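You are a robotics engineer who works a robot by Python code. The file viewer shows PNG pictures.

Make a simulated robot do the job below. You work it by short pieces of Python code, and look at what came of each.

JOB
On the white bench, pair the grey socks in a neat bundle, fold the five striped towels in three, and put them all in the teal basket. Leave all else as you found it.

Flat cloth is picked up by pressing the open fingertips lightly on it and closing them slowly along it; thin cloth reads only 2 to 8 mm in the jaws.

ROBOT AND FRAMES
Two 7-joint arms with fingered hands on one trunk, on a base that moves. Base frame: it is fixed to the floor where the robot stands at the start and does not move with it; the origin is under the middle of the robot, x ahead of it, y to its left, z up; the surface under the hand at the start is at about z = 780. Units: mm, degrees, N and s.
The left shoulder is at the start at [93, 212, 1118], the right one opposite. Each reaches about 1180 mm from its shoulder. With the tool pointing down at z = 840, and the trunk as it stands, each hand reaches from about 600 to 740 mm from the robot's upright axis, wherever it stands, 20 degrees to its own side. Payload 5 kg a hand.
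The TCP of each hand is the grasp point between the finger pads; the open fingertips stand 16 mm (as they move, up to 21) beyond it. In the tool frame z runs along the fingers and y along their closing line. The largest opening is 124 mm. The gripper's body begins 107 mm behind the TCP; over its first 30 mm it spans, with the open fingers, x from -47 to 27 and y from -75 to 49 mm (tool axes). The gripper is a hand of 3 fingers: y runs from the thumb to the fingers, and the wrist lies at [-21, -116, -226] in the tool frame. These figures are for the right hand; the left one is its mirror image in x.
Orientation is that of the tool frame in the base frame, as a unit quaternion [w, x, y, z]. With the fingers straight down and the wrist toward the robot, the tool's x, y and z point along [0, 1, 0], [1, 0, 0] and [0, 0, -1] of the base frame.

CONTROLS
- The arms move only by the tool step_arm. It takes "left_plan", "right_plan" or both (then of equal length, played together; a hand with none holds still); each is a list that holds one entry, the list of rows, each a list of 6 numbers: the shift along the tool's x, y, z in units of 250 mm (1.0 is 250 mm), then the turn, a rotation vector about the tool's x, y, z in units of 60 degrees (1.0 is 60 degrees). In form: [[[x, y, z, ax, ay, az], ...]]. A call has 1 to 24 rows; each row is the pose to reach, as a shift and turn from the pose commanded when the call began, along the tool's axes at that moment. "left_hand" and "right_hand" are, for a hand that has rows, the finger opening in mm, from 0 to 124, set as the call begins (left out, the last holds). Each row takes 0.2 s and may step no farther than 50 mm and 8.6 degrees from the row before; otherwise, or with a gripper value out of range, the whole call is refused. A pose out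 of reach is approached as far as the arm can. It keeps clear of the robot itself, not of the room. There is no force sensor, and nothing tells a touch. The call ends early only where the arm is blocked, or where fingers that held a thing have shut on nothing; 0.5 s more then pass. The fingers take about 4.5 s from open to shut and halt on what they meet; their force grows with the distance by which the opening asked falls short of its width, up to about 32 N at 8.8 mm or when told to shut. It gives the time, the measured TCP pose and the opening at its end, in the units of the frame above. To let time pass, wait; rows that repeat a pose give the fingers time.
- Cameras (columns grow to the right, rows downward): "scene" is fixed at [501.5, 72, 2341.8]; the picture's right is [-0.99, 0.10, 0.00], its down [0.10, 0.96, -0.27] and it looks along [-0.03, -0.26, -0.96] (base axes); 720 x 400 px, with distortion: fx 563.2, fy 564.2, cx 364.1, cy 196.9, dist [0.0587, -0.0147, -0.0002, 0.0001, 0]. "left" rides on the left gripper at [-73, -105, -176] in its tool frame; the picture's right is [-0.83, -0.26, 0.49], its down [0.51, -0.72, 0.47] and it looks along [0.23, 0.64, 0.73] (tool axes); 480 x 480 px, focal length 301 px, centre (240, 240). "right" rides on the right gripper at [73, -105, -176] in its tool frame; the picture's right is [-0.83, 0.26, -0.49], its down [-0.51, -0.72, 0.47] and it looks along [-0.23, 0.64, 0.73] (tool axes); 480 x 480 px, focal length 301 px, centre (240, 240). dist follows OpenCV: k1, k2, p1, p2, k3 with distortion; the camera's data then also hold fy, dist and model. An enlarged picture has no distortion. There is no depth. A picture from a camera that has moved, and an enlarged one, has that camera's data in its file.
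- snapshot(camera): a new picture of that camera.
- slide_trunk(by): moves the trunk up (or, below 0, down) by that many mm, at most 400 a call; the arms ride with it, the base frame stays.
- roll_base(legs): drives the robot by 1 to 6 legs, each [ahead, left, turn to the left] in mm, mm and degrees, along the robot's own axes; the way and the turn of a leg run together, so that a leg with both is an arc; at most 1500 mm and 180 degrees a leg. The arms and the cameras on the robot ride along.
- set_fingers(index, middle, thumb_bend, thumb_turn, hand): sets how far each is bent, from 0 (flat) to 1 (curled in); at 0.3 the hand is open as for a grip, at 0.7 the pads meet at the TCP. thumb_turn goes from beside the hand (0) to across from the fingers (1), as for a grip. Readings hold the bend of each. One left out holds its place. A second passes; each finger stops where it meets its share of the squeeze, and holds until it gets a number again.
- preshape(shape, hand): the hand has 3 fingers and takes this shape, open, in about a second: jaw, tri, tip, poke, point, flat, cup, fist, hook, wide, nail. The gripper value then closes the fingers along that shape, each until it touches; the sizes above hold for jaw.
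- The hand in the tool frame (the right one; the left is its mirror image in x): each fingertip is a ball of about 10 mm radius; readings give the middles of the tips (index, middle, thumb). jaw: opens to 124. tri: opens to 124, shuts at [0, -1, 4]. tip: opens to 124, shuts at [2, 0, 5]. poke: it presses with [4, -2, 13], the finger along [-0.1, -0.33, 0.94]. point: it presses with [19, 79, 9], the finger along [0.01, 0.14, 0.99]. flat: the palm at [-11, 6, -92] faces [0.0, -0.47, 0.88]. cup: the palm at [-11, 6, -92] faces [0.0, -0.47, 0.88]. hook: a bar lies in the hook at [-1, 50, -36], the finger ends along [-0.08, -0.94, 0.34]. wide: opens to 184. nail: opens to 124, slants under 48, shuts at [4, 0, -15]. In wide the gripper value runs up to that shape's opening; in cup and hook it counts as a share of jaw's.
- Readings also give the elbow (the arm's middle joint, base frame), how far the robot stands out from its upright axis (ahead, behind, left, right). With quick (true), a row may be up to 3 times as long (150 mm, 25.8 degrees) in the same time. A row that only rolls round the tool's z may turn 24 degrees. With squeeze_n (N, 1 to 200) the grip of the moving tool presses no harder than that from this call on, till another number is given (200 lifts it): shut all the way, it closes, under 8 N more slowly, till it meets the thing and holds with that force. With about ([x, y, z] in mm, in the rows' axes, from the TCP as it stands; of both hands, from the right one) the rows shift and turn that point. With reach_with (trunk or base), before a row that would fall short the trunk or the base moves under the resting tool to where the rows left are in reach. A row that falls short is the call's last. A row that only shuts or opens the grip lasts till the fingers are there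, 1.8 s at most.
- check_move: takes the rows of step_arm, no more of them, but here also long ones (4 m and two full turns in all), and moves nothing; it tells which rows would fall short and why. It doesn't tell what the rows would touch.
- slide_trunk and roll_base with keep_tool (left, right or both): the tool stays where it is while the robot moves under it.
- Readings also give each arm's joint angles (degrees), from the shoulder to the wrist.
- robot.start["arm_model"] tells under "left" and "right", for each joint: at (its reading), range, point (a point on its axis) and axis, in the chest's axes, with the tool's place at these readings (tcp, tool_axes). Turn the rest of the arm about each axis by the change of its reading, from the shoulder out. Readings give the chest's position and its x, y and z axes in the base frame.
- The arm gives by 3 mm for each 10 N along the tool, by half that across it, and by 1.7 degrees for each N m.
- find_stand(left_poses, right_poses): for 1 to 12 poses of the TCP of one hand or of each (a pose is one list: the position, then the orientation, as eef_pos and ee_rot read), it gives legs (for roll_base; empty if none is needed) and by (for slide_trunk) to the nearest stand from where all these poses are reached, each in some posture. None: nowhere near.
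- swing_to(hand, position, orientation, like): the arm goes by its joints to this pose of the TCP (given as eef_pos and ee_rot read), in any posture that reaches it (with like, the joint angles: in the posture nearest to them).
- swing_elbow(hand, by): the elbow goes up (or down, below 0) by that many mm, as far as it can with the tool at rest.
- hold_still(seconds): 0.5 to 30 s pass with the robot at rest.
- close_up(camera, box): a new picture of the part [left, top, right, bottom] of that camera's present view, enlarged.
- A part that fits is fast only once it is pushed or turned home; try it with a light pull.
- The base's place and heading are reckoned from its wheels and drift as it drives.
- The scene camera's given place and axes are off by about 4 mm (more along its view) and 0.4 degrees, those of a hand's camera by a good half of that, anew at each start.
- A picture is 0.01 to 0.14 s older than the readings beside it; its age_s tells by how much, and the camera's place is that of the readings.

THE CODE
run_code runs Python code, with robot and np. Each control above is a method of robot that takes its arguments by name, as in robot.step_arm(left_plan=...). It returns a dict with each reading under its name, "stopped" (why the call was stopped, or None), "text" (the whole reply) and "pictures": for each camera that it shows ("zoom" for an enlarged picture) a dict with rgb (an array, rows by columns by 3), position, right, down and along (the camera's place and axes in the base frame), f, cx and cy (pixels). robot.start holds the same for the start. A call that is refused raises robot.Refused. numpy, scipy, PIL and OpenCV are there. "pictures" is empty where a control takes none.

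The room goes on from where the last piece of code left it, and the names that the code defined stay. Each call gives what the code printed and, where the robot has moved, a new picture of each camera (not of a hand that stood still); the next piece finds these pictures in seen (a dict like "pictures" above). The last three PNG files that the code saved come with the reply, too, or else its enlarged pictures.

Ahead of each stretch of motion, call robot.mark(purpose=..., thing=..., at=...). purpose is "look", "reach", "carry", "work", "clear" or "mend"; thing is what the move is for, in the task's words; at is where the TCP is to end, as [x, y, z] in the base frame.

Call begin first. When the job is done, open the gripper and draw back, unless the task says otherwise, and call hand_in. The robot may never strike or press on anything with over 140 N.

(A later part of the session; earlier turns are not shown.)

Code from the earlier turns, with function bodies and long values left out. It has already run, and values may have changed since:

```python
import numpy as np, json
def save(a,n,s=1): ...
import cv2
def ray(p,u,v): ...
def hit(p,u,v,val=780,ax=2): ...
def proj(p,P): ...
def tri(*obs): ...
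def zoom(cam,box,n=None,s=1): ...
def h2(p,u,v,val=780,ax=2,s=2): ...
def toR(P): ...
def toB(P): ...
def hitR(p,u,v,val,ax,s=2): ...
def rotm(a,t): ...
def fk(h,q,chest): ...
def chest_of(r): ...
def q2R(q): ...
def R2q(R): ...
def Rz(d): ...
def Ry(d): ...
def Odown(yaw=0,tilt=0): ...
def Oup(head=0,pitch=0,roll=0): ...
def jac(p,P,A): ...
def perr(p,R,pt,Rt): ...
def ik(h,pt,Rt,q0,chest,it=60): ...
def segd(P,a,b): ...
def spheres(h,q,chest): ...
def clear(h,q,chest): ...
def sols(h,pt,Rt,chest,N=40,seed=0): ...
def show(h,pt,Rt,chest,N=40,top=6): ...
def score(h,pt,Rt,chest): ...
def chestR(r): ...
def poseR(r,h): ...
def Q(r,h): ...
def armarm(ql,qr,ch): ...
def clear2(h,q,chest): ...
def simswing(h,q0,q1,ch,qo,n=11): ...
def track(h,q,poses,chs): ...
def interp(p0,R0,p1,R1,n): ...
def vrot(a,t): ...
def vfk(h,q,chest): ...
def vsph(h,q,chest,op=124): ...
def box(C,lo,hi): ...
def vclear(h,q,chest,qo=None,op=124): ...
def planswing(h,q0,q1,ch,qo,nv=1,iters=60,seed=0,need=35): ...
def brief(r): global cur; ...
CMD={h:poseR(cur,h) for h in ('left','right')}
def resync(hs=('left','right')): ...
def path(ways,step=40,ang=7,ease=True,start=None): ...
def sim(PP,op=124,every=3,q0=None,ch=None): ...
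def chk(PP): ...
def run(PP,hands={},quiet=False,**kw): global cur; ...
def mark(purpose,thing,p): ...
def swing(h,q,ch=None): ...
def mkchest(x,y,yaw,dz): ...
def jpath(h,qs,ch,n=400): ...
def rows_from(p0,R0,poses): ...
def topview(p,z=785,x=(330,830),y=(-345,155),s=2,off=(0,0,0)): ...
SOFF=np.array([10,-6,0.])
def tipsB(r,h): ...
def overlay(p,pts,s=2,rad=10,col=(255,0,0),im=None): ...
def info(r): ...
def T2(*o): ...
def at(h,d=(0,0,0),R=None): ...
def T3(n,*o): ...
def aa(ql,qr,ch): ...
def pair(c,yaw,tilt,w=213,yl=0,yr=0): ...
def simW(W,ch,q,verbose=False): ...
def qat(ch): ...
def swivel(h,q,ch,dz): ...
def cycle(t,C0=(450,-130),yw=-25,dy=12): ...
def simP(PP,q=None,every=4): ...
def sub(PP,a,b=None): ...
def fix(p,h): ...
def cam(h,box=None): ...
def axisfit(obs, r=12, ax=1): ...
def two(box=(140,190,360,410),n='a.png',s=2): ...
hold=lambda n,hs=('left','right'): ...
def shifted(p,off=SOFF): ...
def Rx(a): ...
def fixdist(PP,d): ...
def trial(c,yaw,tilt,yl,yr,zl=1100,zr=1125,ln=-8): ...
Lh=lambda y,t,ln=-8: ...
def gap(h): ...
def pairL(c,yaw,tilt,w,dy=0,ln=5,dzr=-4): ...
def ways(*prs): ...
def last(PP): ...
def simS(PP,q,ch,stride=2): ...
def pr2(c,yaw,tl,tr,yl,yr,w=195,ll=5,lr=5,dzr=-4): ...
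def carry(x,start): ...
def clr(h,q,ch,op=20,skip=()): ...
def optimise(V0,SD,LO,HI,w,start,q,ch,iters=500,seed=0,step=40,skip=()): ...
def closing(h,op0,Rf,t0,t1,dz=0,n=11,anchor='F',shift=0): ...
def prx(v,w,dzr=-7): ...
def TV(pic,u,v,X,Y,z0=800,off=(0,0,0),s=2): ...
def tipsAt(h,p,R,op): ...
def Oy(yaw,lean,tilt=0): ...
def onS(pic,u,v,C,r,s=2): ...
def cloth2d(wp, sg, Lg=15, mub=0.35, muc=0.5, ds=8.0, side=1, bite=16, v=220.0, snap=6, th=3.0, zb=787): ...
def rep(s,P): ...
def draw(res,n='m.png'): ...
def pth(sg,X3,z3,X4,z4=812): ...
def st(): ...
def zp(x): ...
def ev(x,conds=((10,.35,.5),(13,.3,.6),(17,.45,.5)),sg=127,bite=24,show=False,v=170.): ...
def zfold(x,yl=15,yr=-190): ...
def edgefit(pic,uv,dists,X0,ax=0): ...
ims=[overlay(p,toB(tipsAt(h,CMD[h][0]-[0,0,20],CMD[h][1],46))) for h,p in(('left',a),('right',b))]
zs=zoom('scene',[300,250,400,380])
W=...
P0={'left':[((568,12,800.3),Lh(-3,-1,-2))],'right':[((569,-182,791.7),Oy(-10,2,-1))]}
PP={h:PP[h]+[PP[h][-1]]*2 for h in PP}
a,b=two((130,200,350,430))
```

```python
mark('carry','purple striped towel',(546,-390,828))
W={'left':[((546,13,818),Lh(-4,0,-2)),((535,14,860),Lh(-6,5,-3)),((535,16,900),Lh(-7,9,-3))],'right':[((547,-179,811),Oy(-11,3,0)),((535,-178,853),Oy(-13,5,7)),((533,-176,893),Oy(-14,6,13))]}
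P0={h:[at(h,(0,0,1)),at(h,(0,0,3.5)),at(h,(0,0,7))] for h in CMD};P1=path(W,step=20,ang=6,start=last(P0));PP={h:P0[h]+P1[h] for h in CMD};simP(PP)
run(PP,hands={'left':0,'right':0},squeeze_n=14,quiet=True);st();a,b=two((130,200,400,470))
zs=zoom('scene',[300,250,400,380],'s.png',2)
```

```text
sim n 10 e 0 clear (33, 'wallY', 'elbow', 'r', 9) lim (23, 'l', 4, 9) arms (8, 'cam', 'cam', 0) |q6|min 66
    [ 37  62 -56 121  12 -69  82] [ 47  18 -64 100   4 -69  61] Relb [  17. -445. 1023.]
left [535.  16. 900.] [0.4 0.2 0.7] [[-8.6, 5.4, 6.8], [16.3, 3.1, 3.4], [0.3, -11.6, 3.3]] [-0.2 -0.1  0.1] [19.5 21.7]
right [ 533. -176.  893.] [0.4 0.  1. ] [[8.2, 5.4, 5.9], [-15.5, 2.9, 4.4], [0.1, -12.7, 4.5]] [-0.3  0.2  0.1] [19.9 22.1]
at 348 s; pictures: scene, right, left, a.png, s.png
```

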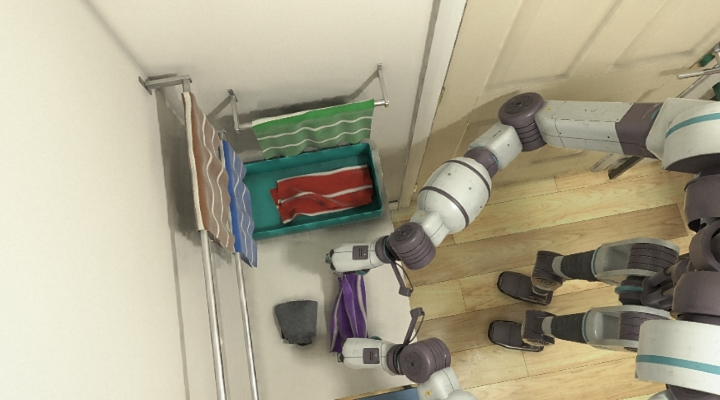

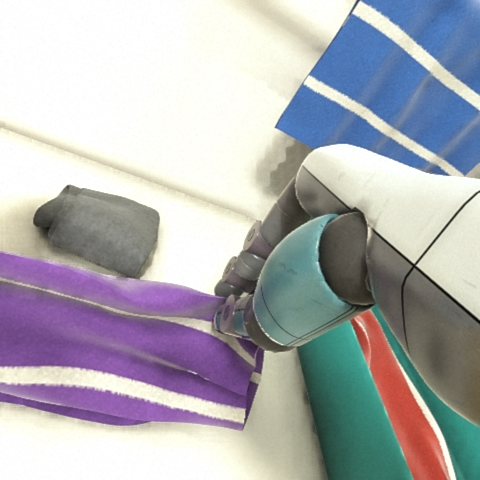

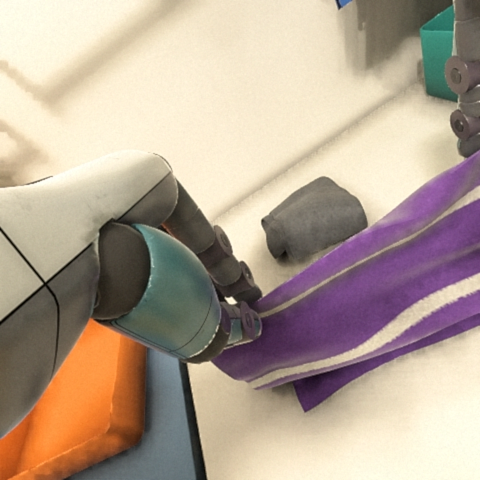

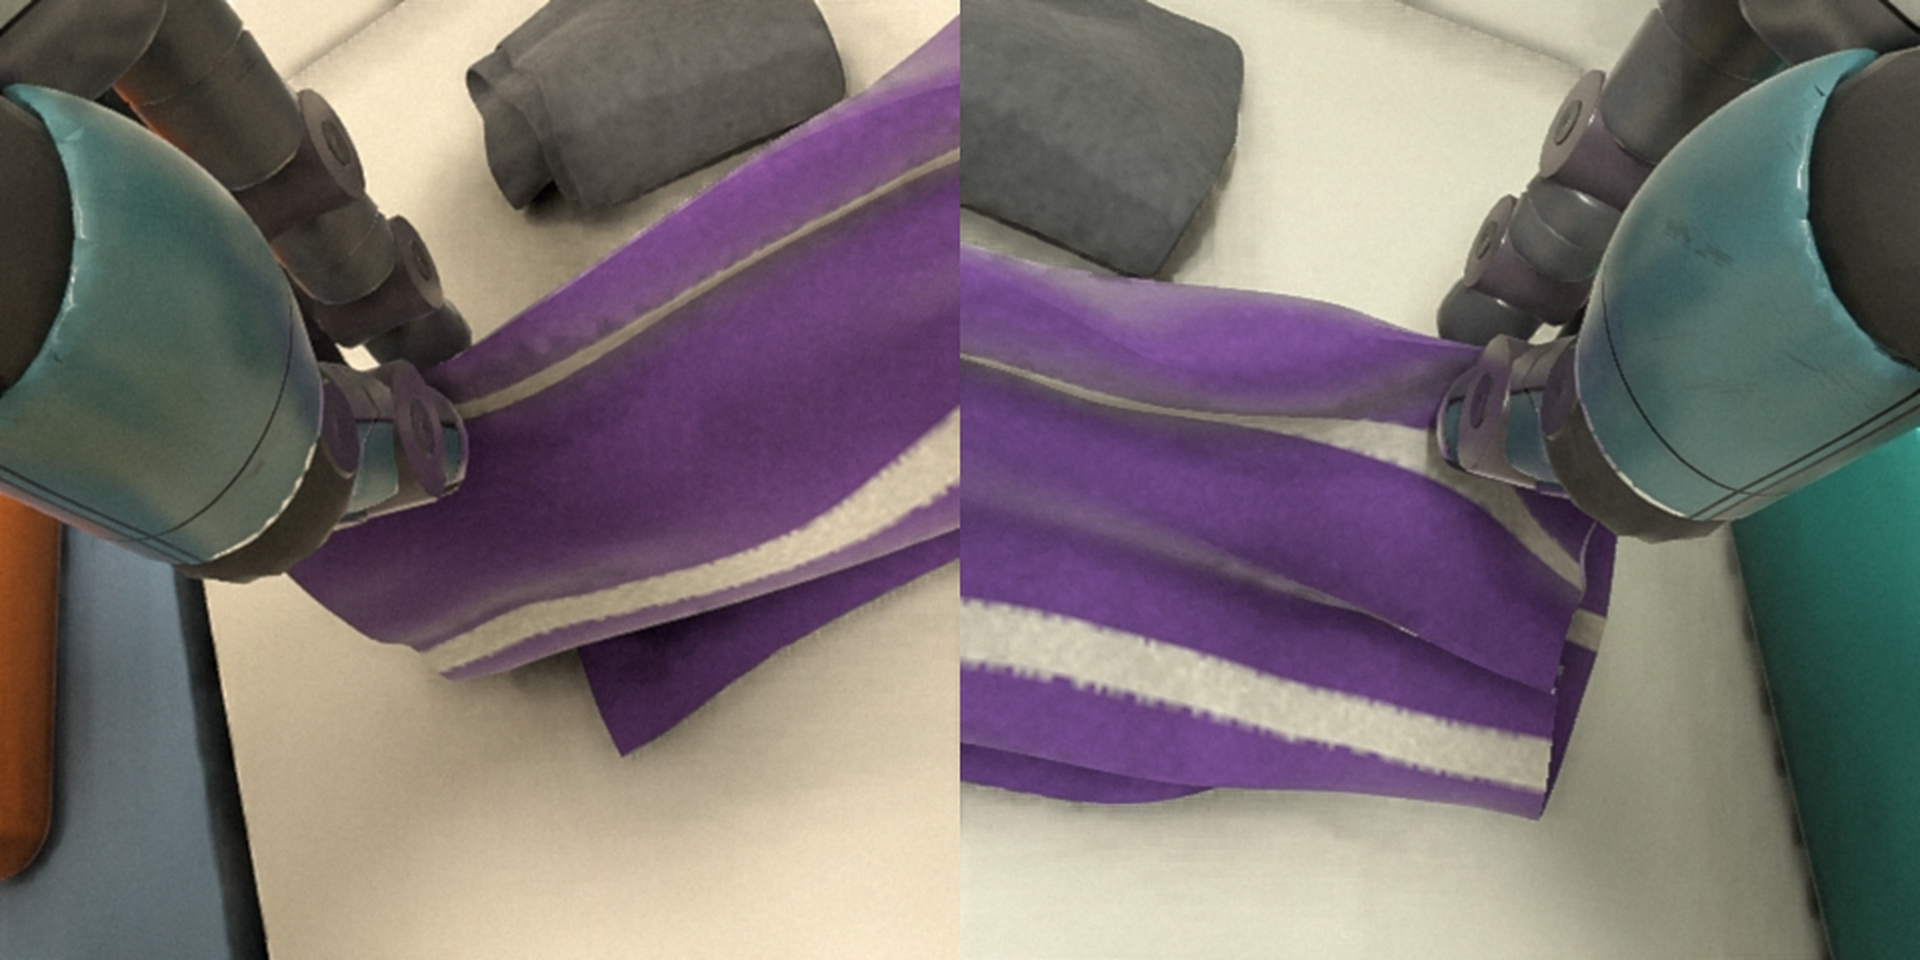

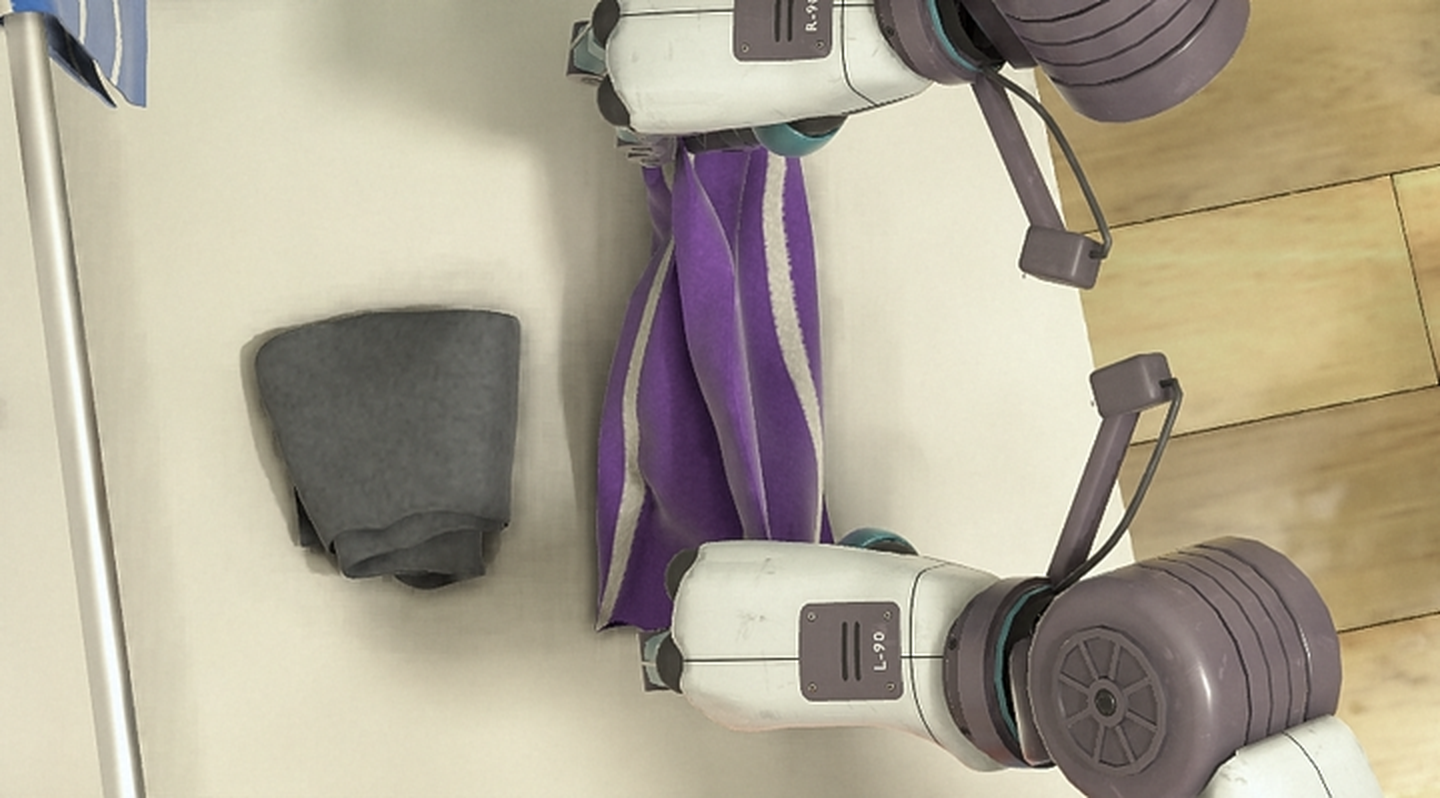

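```python
save(topview(zs,795,x=(430,660),y=(-260,100),s=4,off=SOFF),'s.png')
a=cam('left');b=cam('right')
save(np.hstack([topview(a,789,x=(430,630),y=(-120,80),s=4),topview(b,781,x=(430,630),y=(-260,-60),s=4)]),'t.png')
```

```text
at 348 s; pictures: s.png, t.png
```

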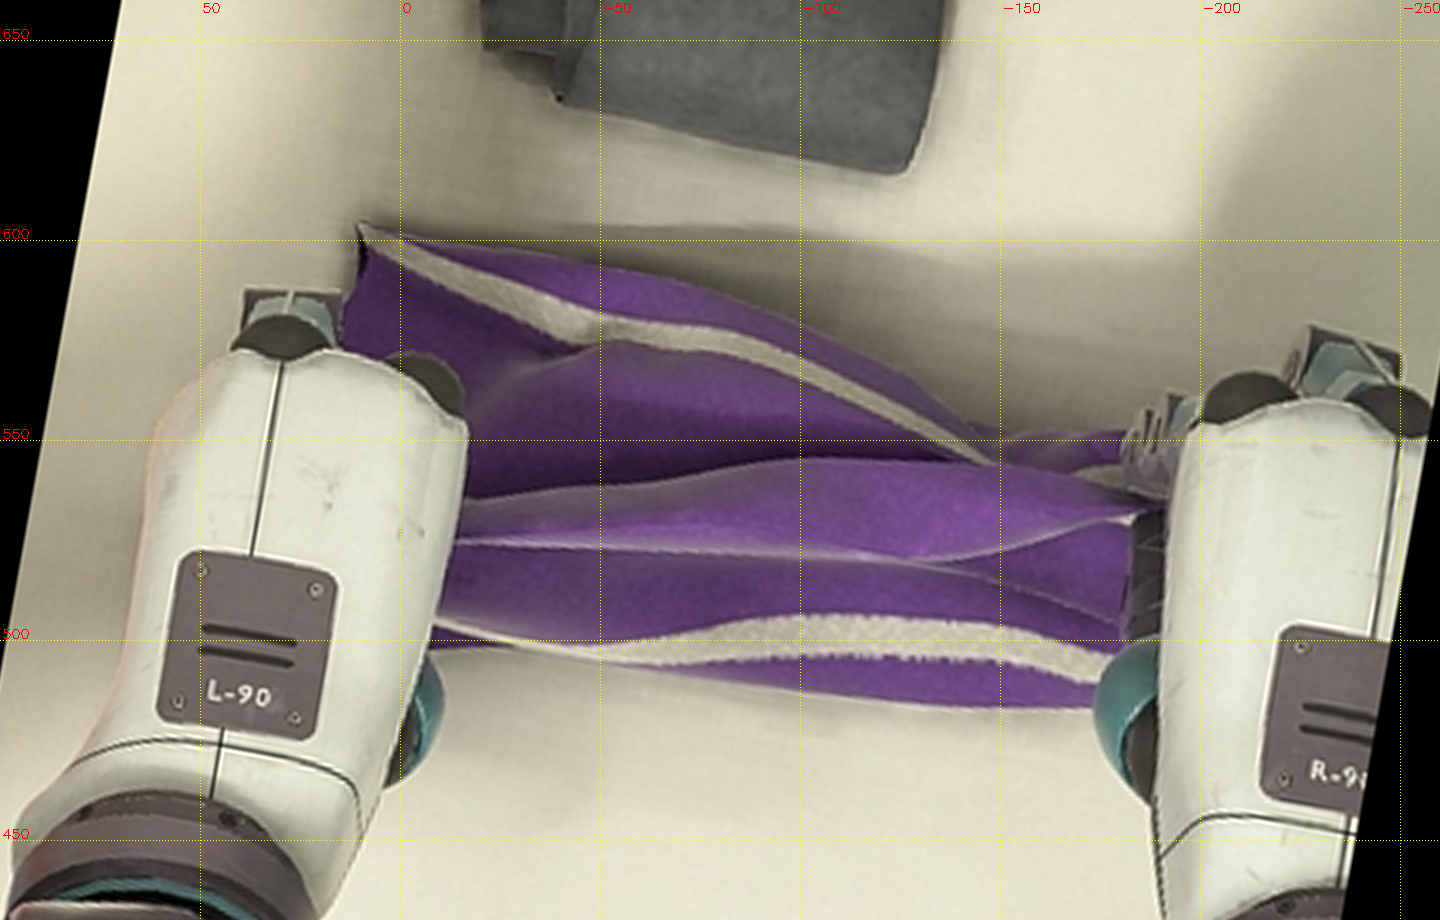

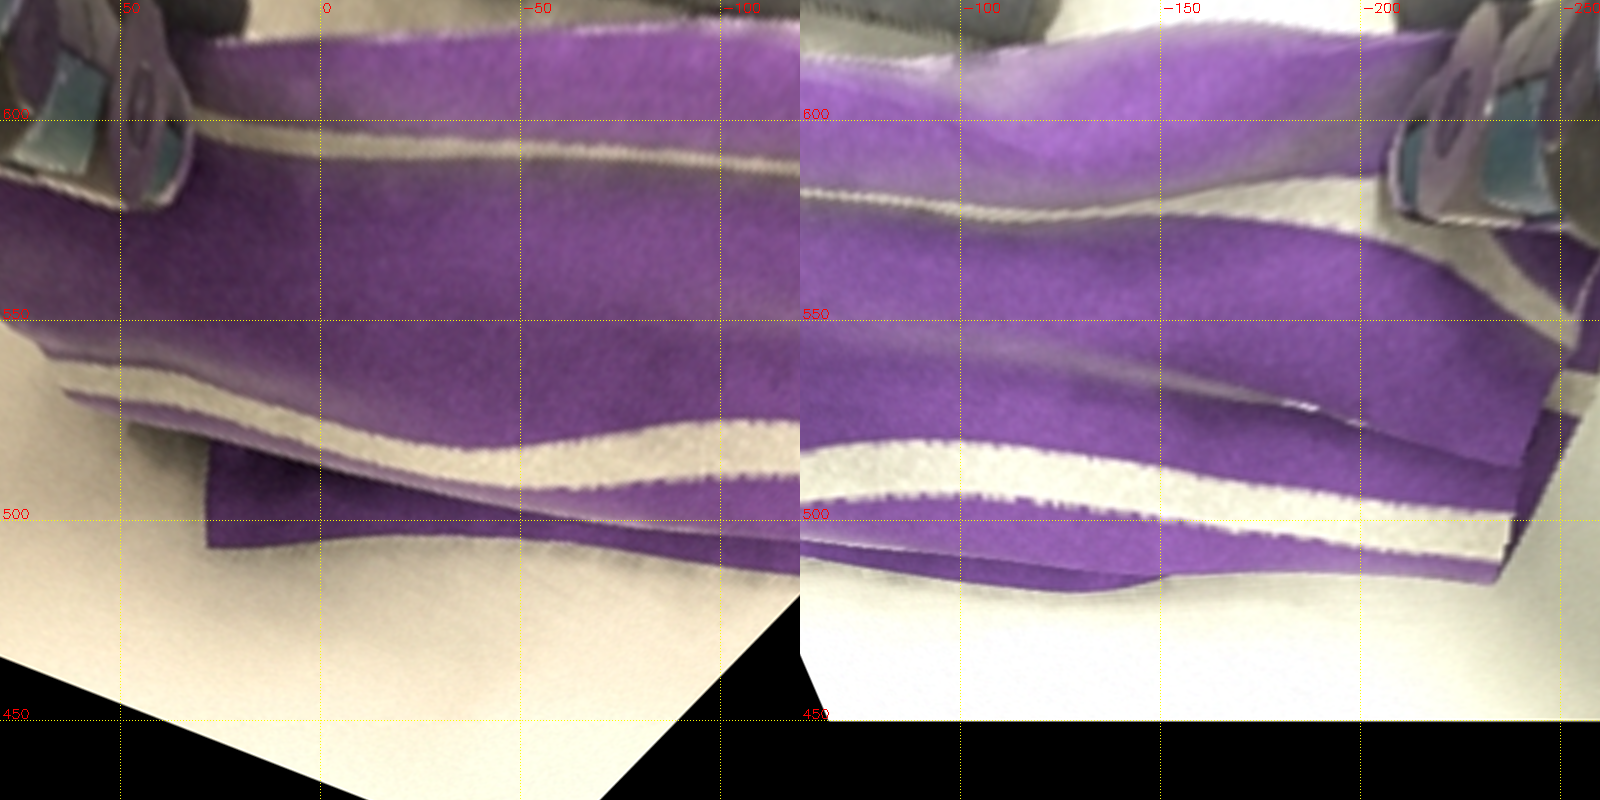

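```python
mark('mend','purple striped towel',(548,-102,800))
W={'left':[((540,4,862),Lh(-5,5,-3)),((546,-5,825),Lh(-4,1,-2)),((548,-7,806),Lh(-3,-1,-2))],'right':[((540,-189,854),Oy(-13,5,7)),((549,-199,817),Oy(-12,3,1)),((552,-201,799),Oy(-11,3,-1))]}
PP=path(W,step=20,ang=6);simP(PP);run(PP,quiet=True);st()
a=cam('left');b=cam('right');save(np.hstack([a['rgb'],b['rgb']]),'a.png',2)
zs=zoom('scene',[300,240,400,370]);save(topview(zs,795,x=(430,660),y=(-280,80),s=4,off=SOFF),'s.png')
```

```text
sim n 8 e 0 clear (33, 'wallY', 'elbow', 'r', 0) lim (24, 'l', 4, 0) arms (12, 'cam', 'cam', 4) |q6|min 65
    [ 39  54 -58 108  19 -69  79] [ 50  14 -65  83  19 -65  50] Relb [  51. -431. 1037.]
left [548.  -7. 806.] [ 0.6  0.2 -0.6] [[-8.6, 5.4, 6.8], [16.3, 3.1, 3.4], [0.3, -11.6, 3.3]] [ 0.1 -0.2 -0.2] [19.5 21.7]
right [ 552. -201.  799.] [0.6 0.2 1.1] [[7.5, 5.2, 6.5], [-15.1, 2.0, 5.1], [-0.7, -13.4, 4.7]] [ 0.1  0.2 -0.1] [20.4 21.1]
at 350 s; pictures: scene, right, left, a.png, s.png
```

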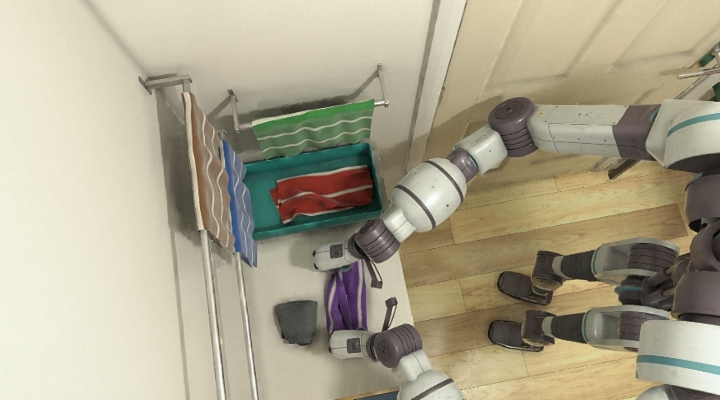

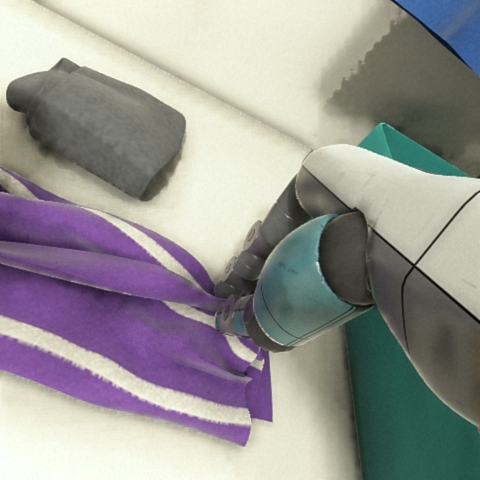

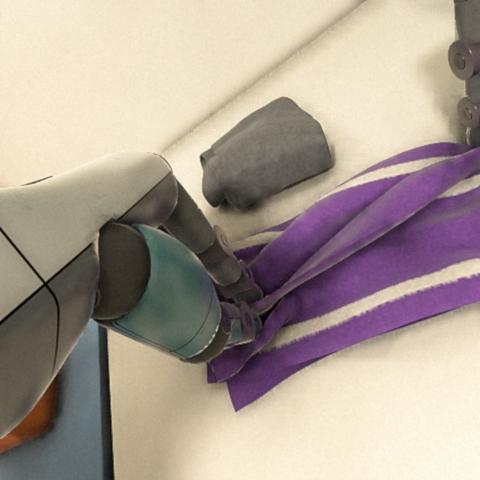

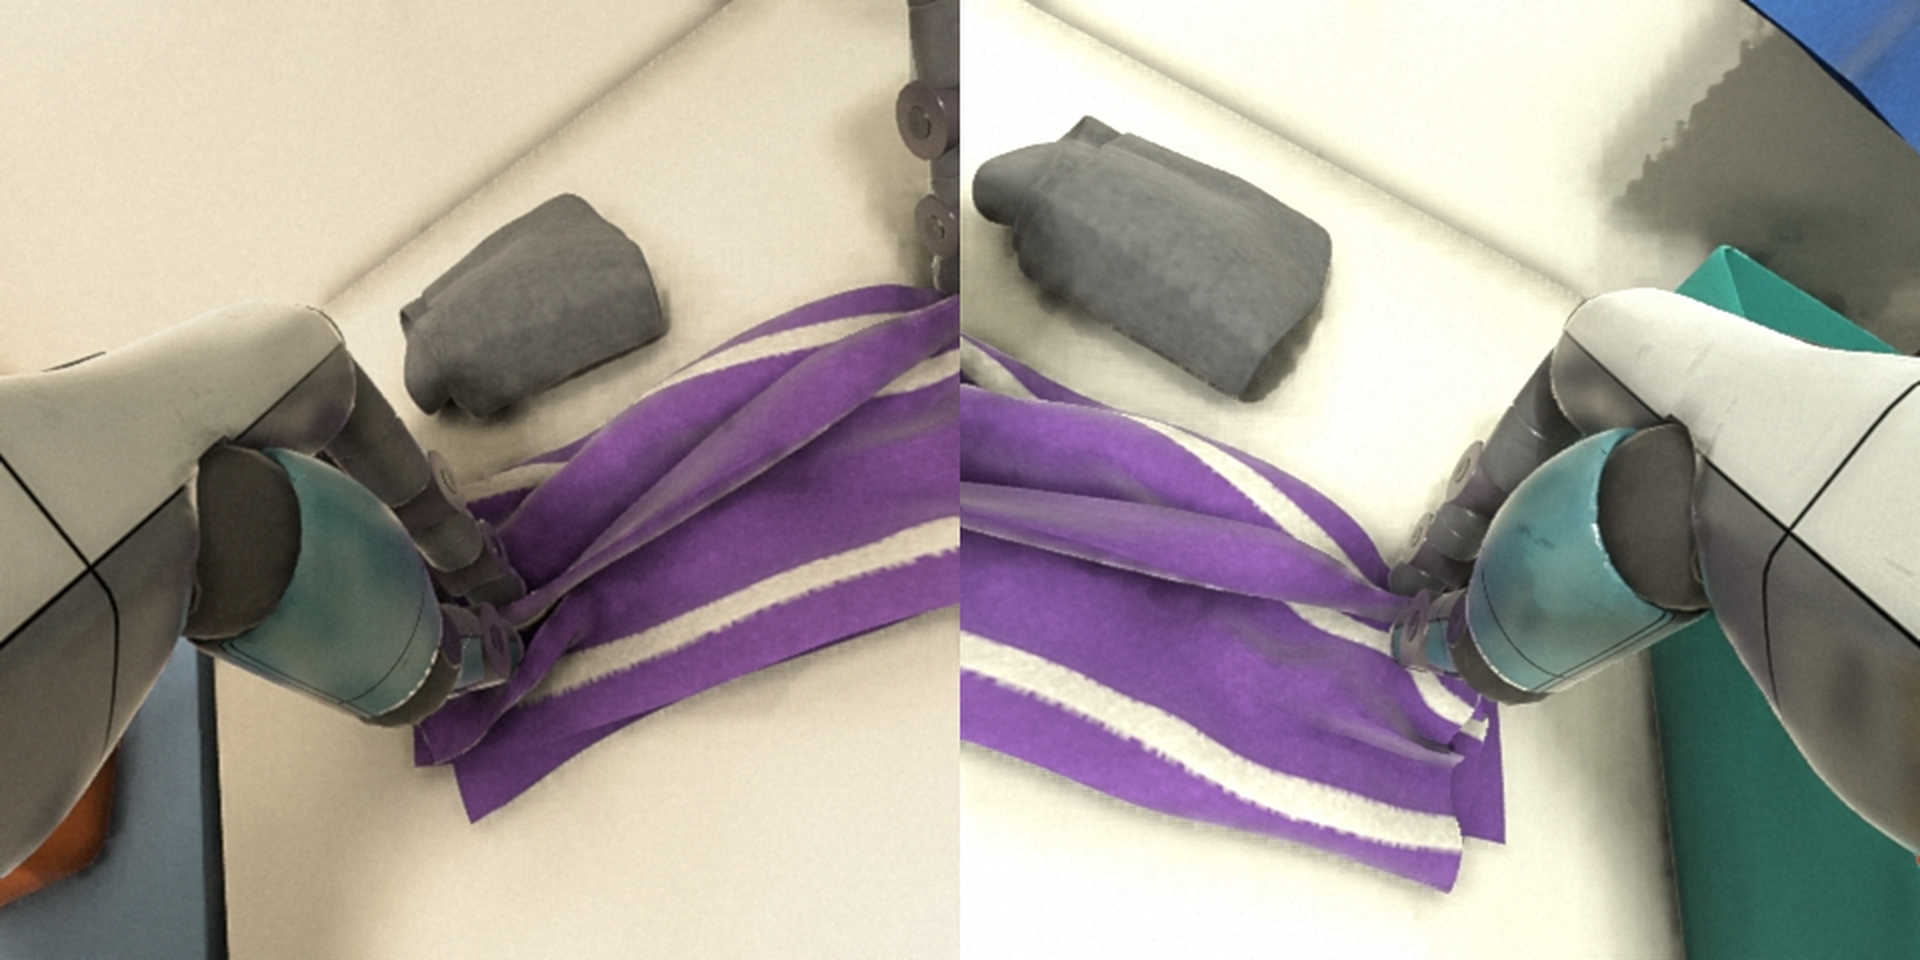

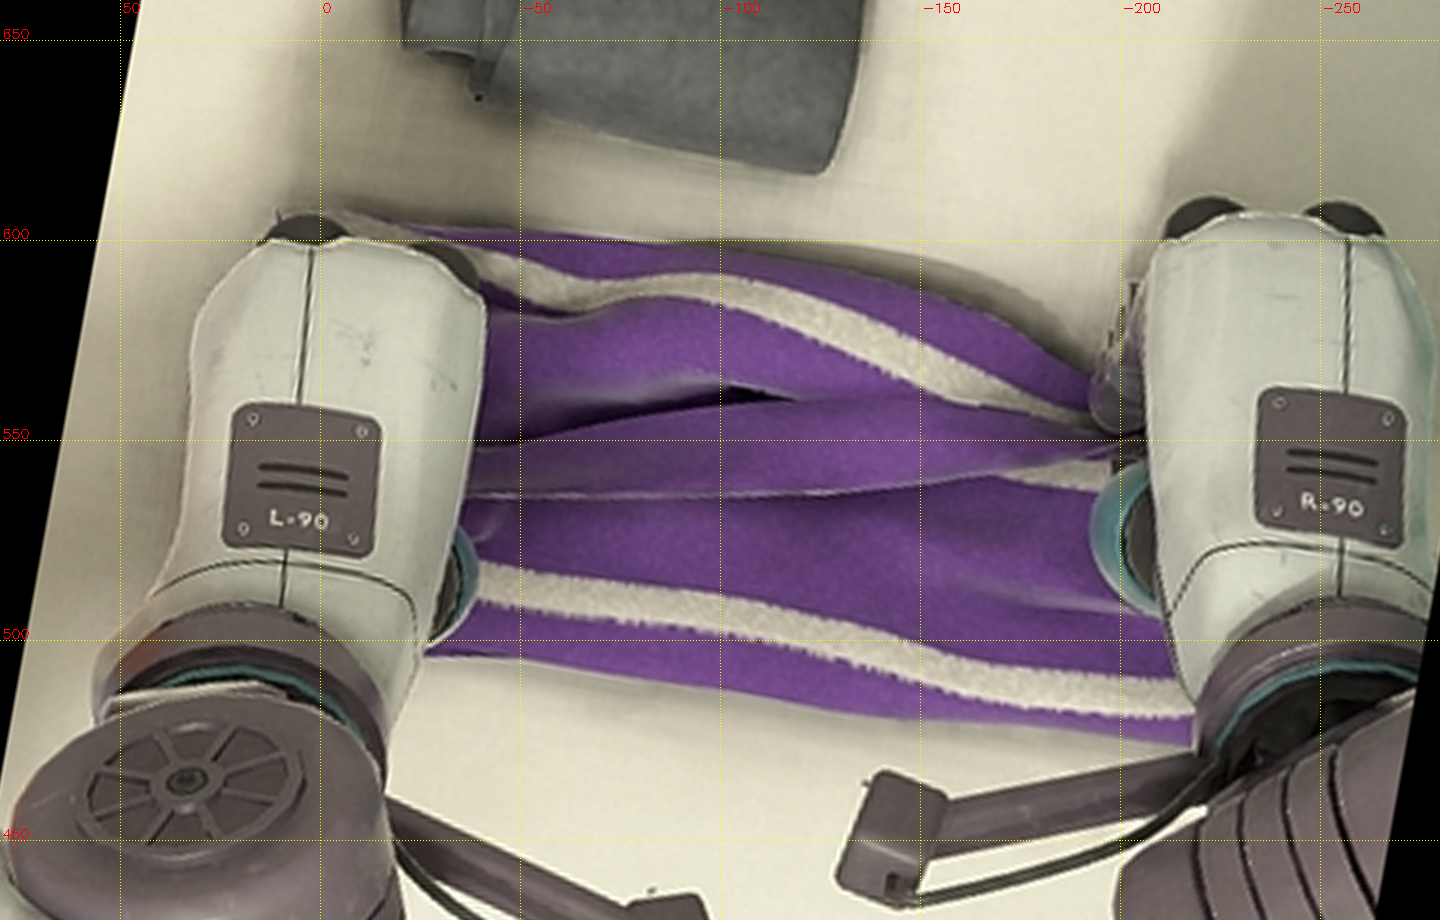

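```python
PP=path({'left':[((552,-13,812),Lh(-3,0,-3)),((555,-18,808),Lh(-3,0,-4))]},step=8);simP(PP);run(PP,quiet=True)
PP=path({'left':[((558,-18,816),Lh(-3,0,-4)),((568,-16,834),Lh(-4,0,-4)),((581,-13,828),Lh(-5,-1,-4))]},step=6);PP={'left':[CMD['left']]+PP['left']};simP(PP);run(PP,hands={'left':54},quiet=True);st()
a=cam('left');save(np.hstack([overlay(a,toB(tipsAt('left',CMD['left'][0]-[0,0,27],CMD['left'][1],54))),cv2.resize(topview(a,797,x=(470,670),y=(-120,80),s=4),(960,960))]),'a.png')
b=cam('right');zs=zoom('scene',[300,240,400,370]);save(topview(zs,795,x=(430,660),y=(-280,80),s=4,off=SOFF),'s.png')
```

```text
sim n 5 e 0 clear (58, 'bench', 'kn', 'l', 0) lim (36, 'l', 4, 0) arms (6, 'cam', 'cam', 4) |q6|min 67
    [ 39  53 -58 107  18 -67  80] [ 50  14 -65  83  19 -65  50] Relb [  51. -430. 1038.]
sim n 11 e 0 clear (59, 'bench', 'kn', 'l', 0) lim (36, 'l', 4, 4) arms (6, 'cam', 'cam', 0) |q6|min 65
    [ 42  54 -58 105  23 -65  75] [ 50  14 -65  83  19 -65  50] Relb [  51. -430. 1038.]
left [581. -13. 828.] [ 0.  -0.6 -0.3] [[-8.4, 35.8, 5.4], [15.5, 36.5, 4.5], [-0.3, -38.4, 2.1]] [0.2 0.1 0.1] [74.7 76.6]
right [ 552. -201.  799.] [ 0.4 -0.2  0.7] [[7.5, 5.2, 6.5], [-15.1, 2.0, 5.1], [-0.7, -13.4, 4.7]] [ 0.1  0.1 -0.1] [20.4 21.1]
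at 354 s; pictures: scene, left, a.png, s.png
```

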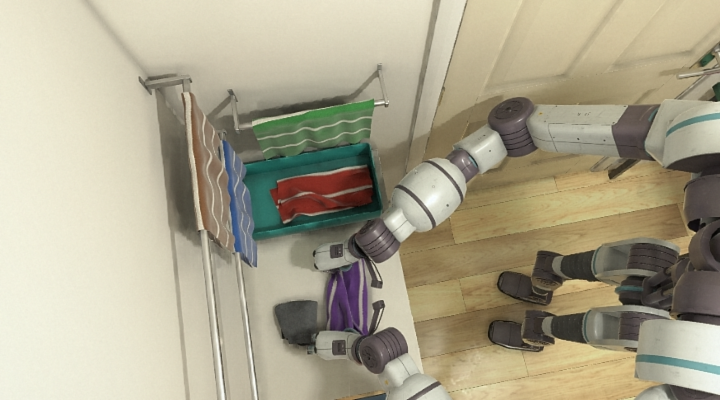

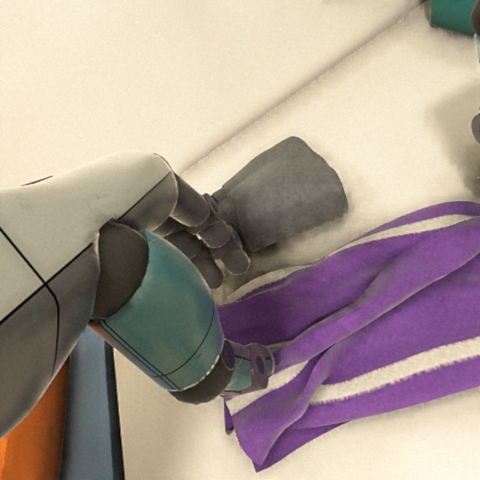

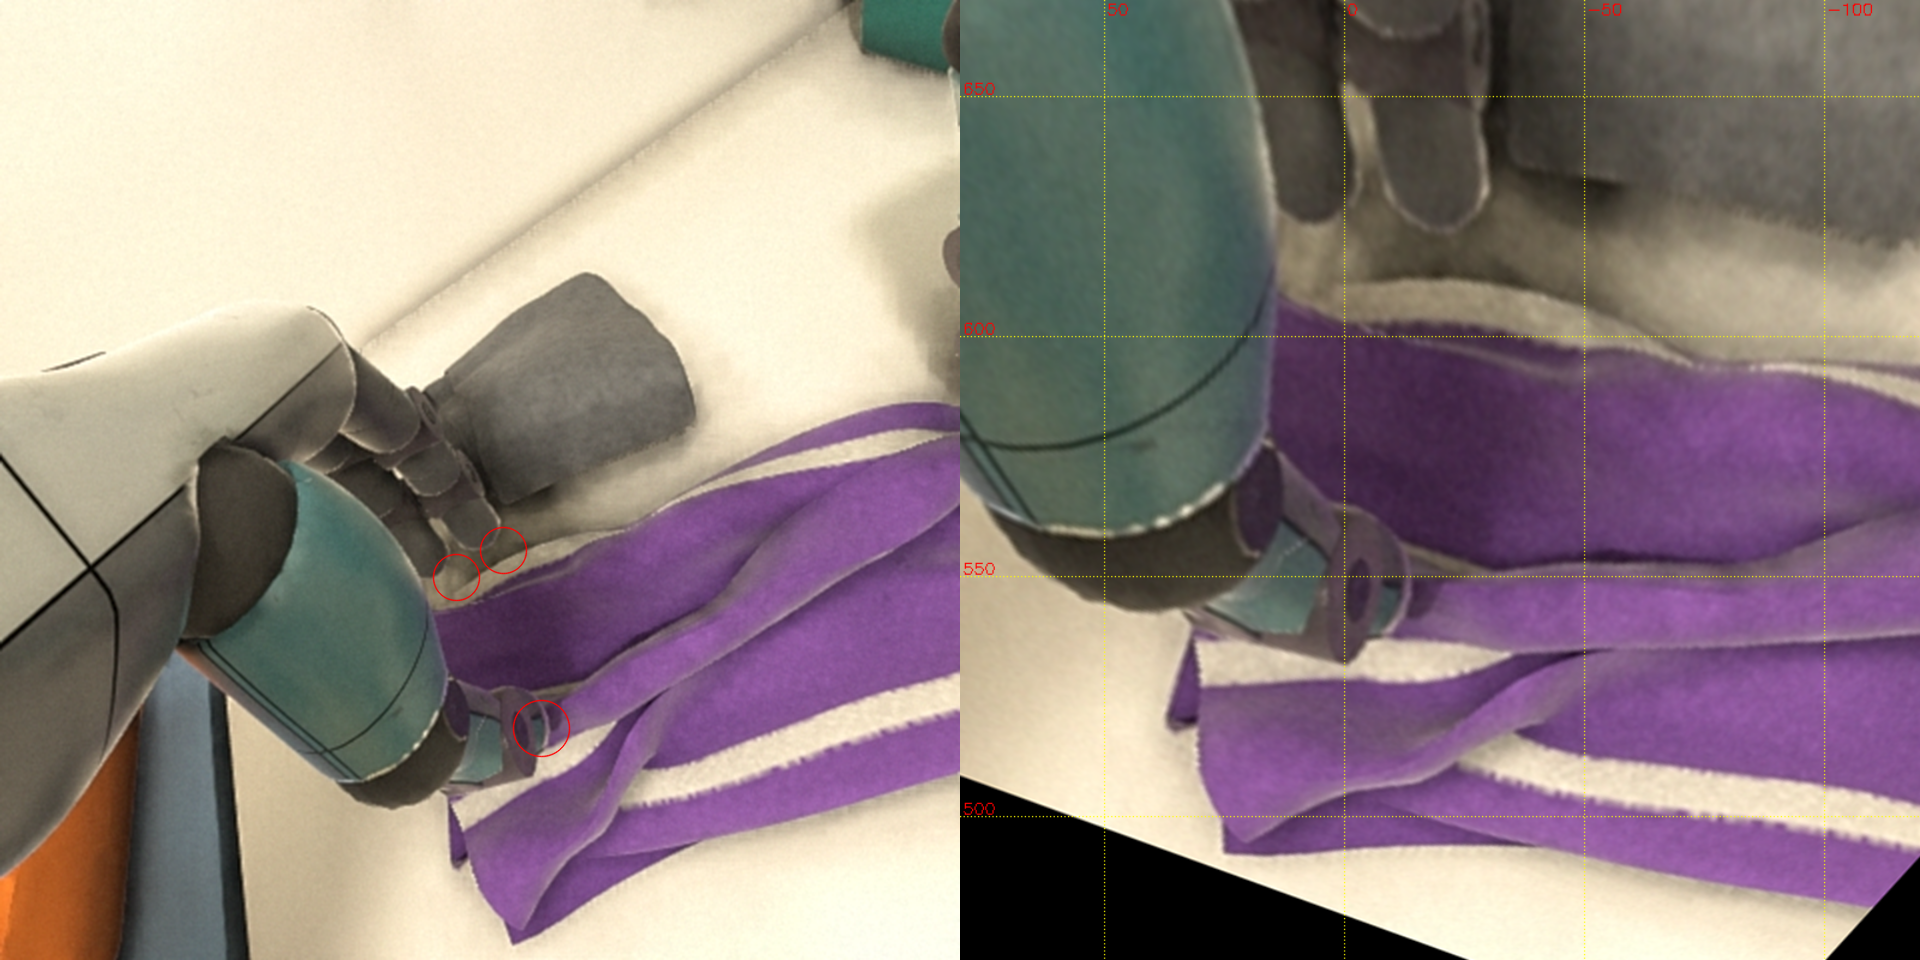

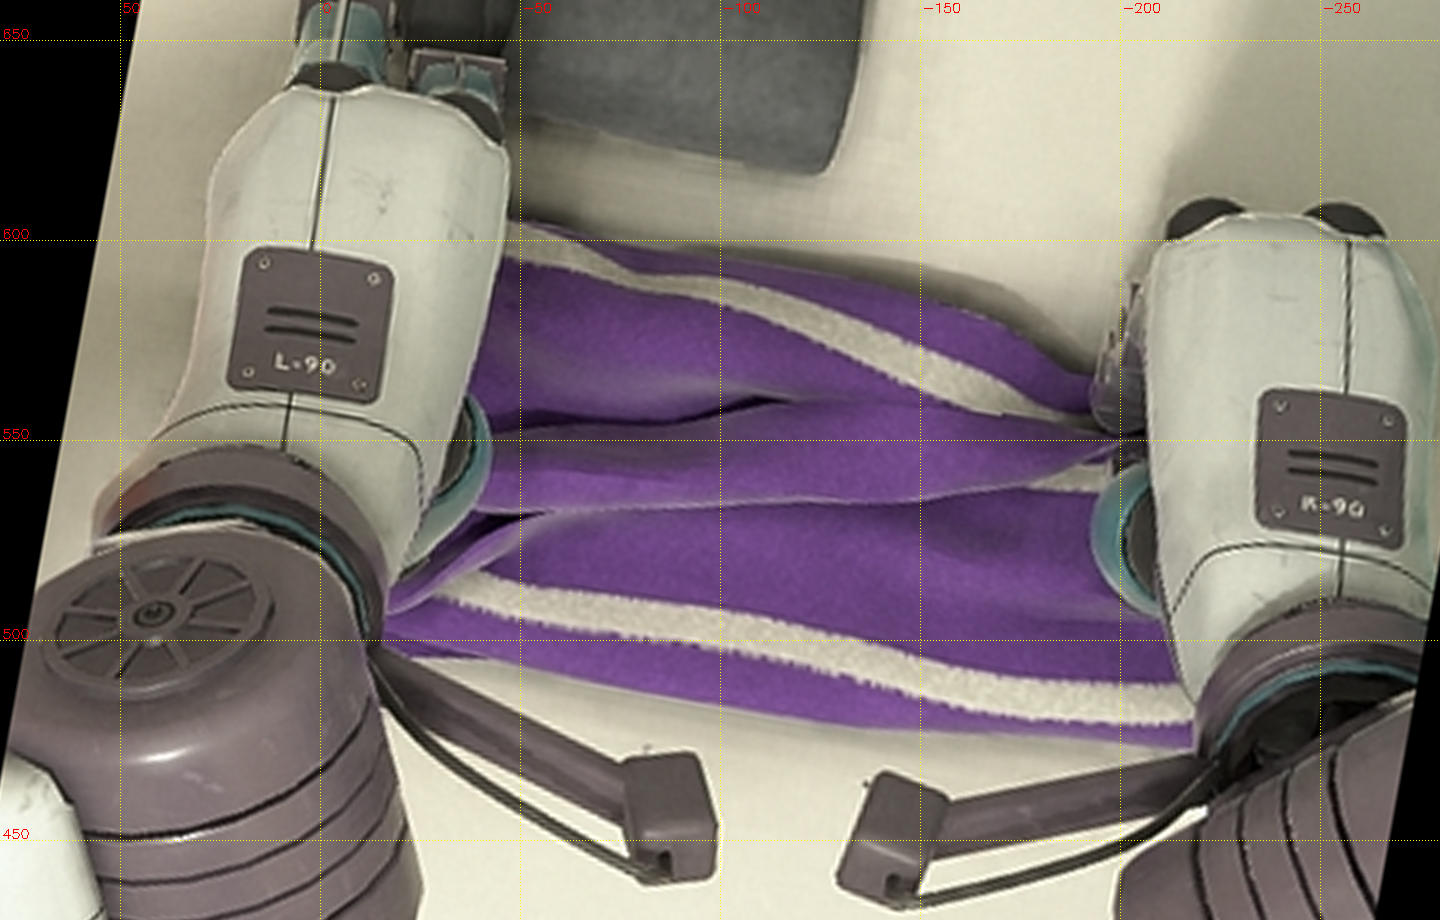

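```python
PP=path({'left':[((574,-8,832),Lh(-5,-2,-3)),((571,-7,828),Lh(-5,-2,-3))]},step=3);PP={'left':PP['left']};simP(PP);run(PP,hands={'left':80},quiet=True)
run(path({'left':[((571,-7,812),Lh(-5,-2,-2)),((571,-7,802),Lh(-5,-2,-2))]},step=9),quiet=True);st()
a=cam('left',[150,200,390,440]);a0=cam('left');save(np.hstack([cv2.resize(a['rgb'],(960,960)),cv2.resize(topview(a0,797,x=(470,670),y=(-120,80),s=4),(960,960))]),'a.png')
```

```text
sim n 7 e 0 clear (77, 'bench', 'kn', 'l', 6) lim (38, 'l', 4, 1) arms (20, 'cam', 'cam', 0) |q6|min 66
    [ 42  55 -58 106  24 -67  75] [ 50  14 -65  83  19 -65  50] Relb [  51. -431. 1037.]
left [571.  -7. 802.] [ 0.4 -0.2  1. ] [[-8.1, 48.7, 5.1], [15.2, 49.5, 5.1], [-0.5, -51.3, 3.2]] [-0.1 -0.1  0.2] [100.3 102. ]
right [ 552. -201.  799.] [ 0.1 -0.1  0.8] [[7.5, 5.2, 6.5], [-15.1, 2.0, 5.1], [-0.7, -13.4, 4.7]] [ 0.1  0.1 -0.1] [20.4 21.1]
at 357 s; pictures: scene, left, a.png
```

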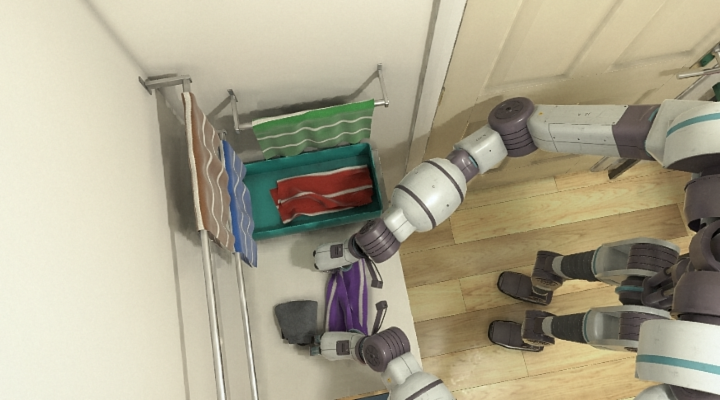

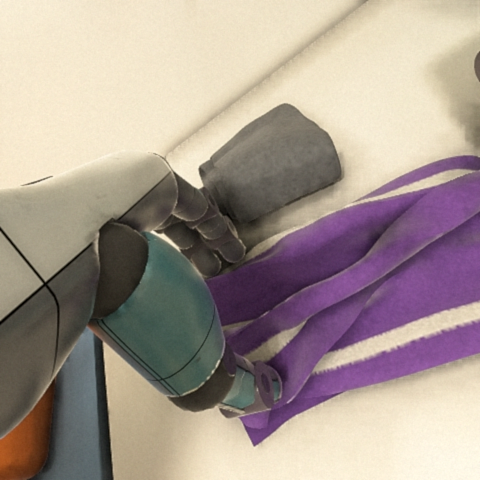

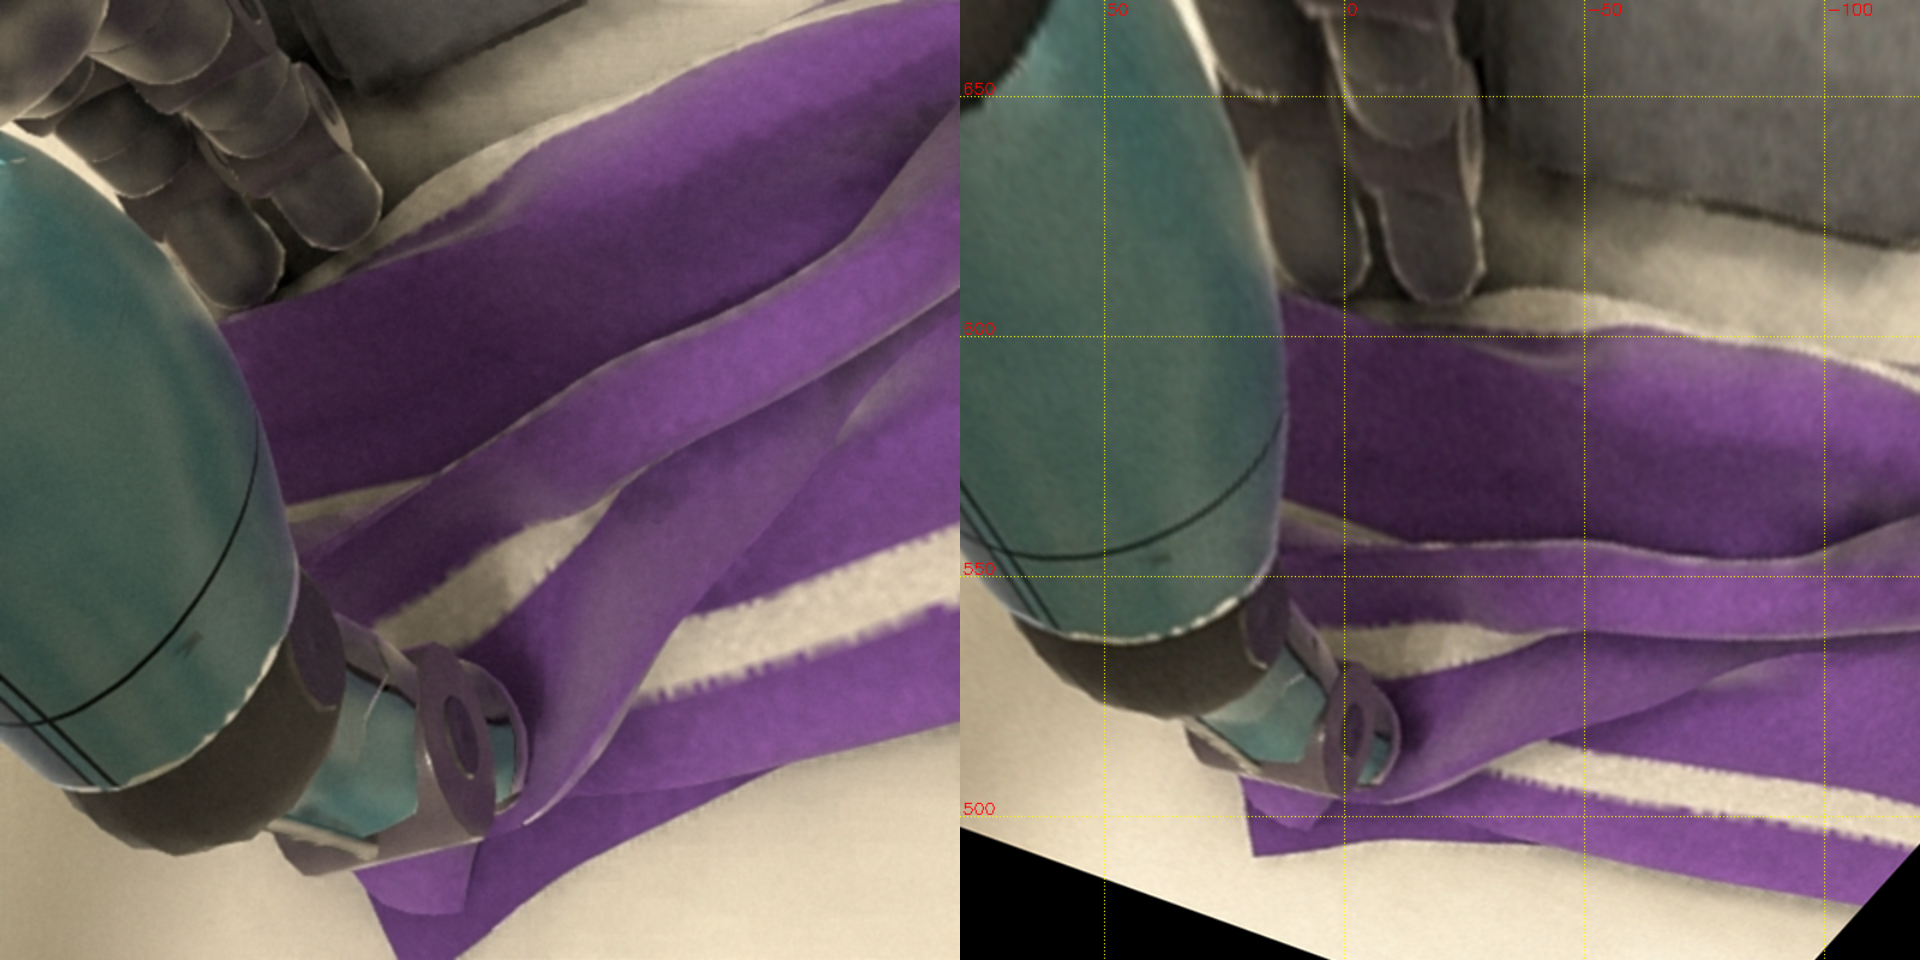

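```python
p0=CMD['left'][0].copy();R=Lh(-5,-2,-2);u=R[:,1]*[1,1,0]
rows=[(p0+[1,0,-1.2],R)]+[(p0+[1,0,-1.2]+u*19*k/8,R) for k in range(1,9)]
run({'left':rows},hands={'left':42},quiet=True);st()
a=cam('left',[150,200,390,440]);a0=cam('left');save(np.hstack([cv2.resize(a['rgb'],(960,960)),cv2.resize(topview(a0,797,x=(470,670),y=(-120,80),s=4),(960,960))]),'a.png')
```

```text
left [590.9  -8.7 800.8] [ 0.5 -0.5  1.8] [[-7.6, 20.6, 5.6], [16.5, 22.5, 4.4], [0.1, -26.2, 3.1]] [-0.1  0.1  0.3] [47.5 51.4]
right [ 552. -201.  799.] [ 0.3 -0.3  0.9] [[7.5, 5.2, 6.5], [-15.1, 2.0, 5.1], [-0.7, -13.4, 4.7]] [ 0.1  0.1 -0.1] [20.4 21.1]
at 360 s; pictures: scene, left, a.png
```

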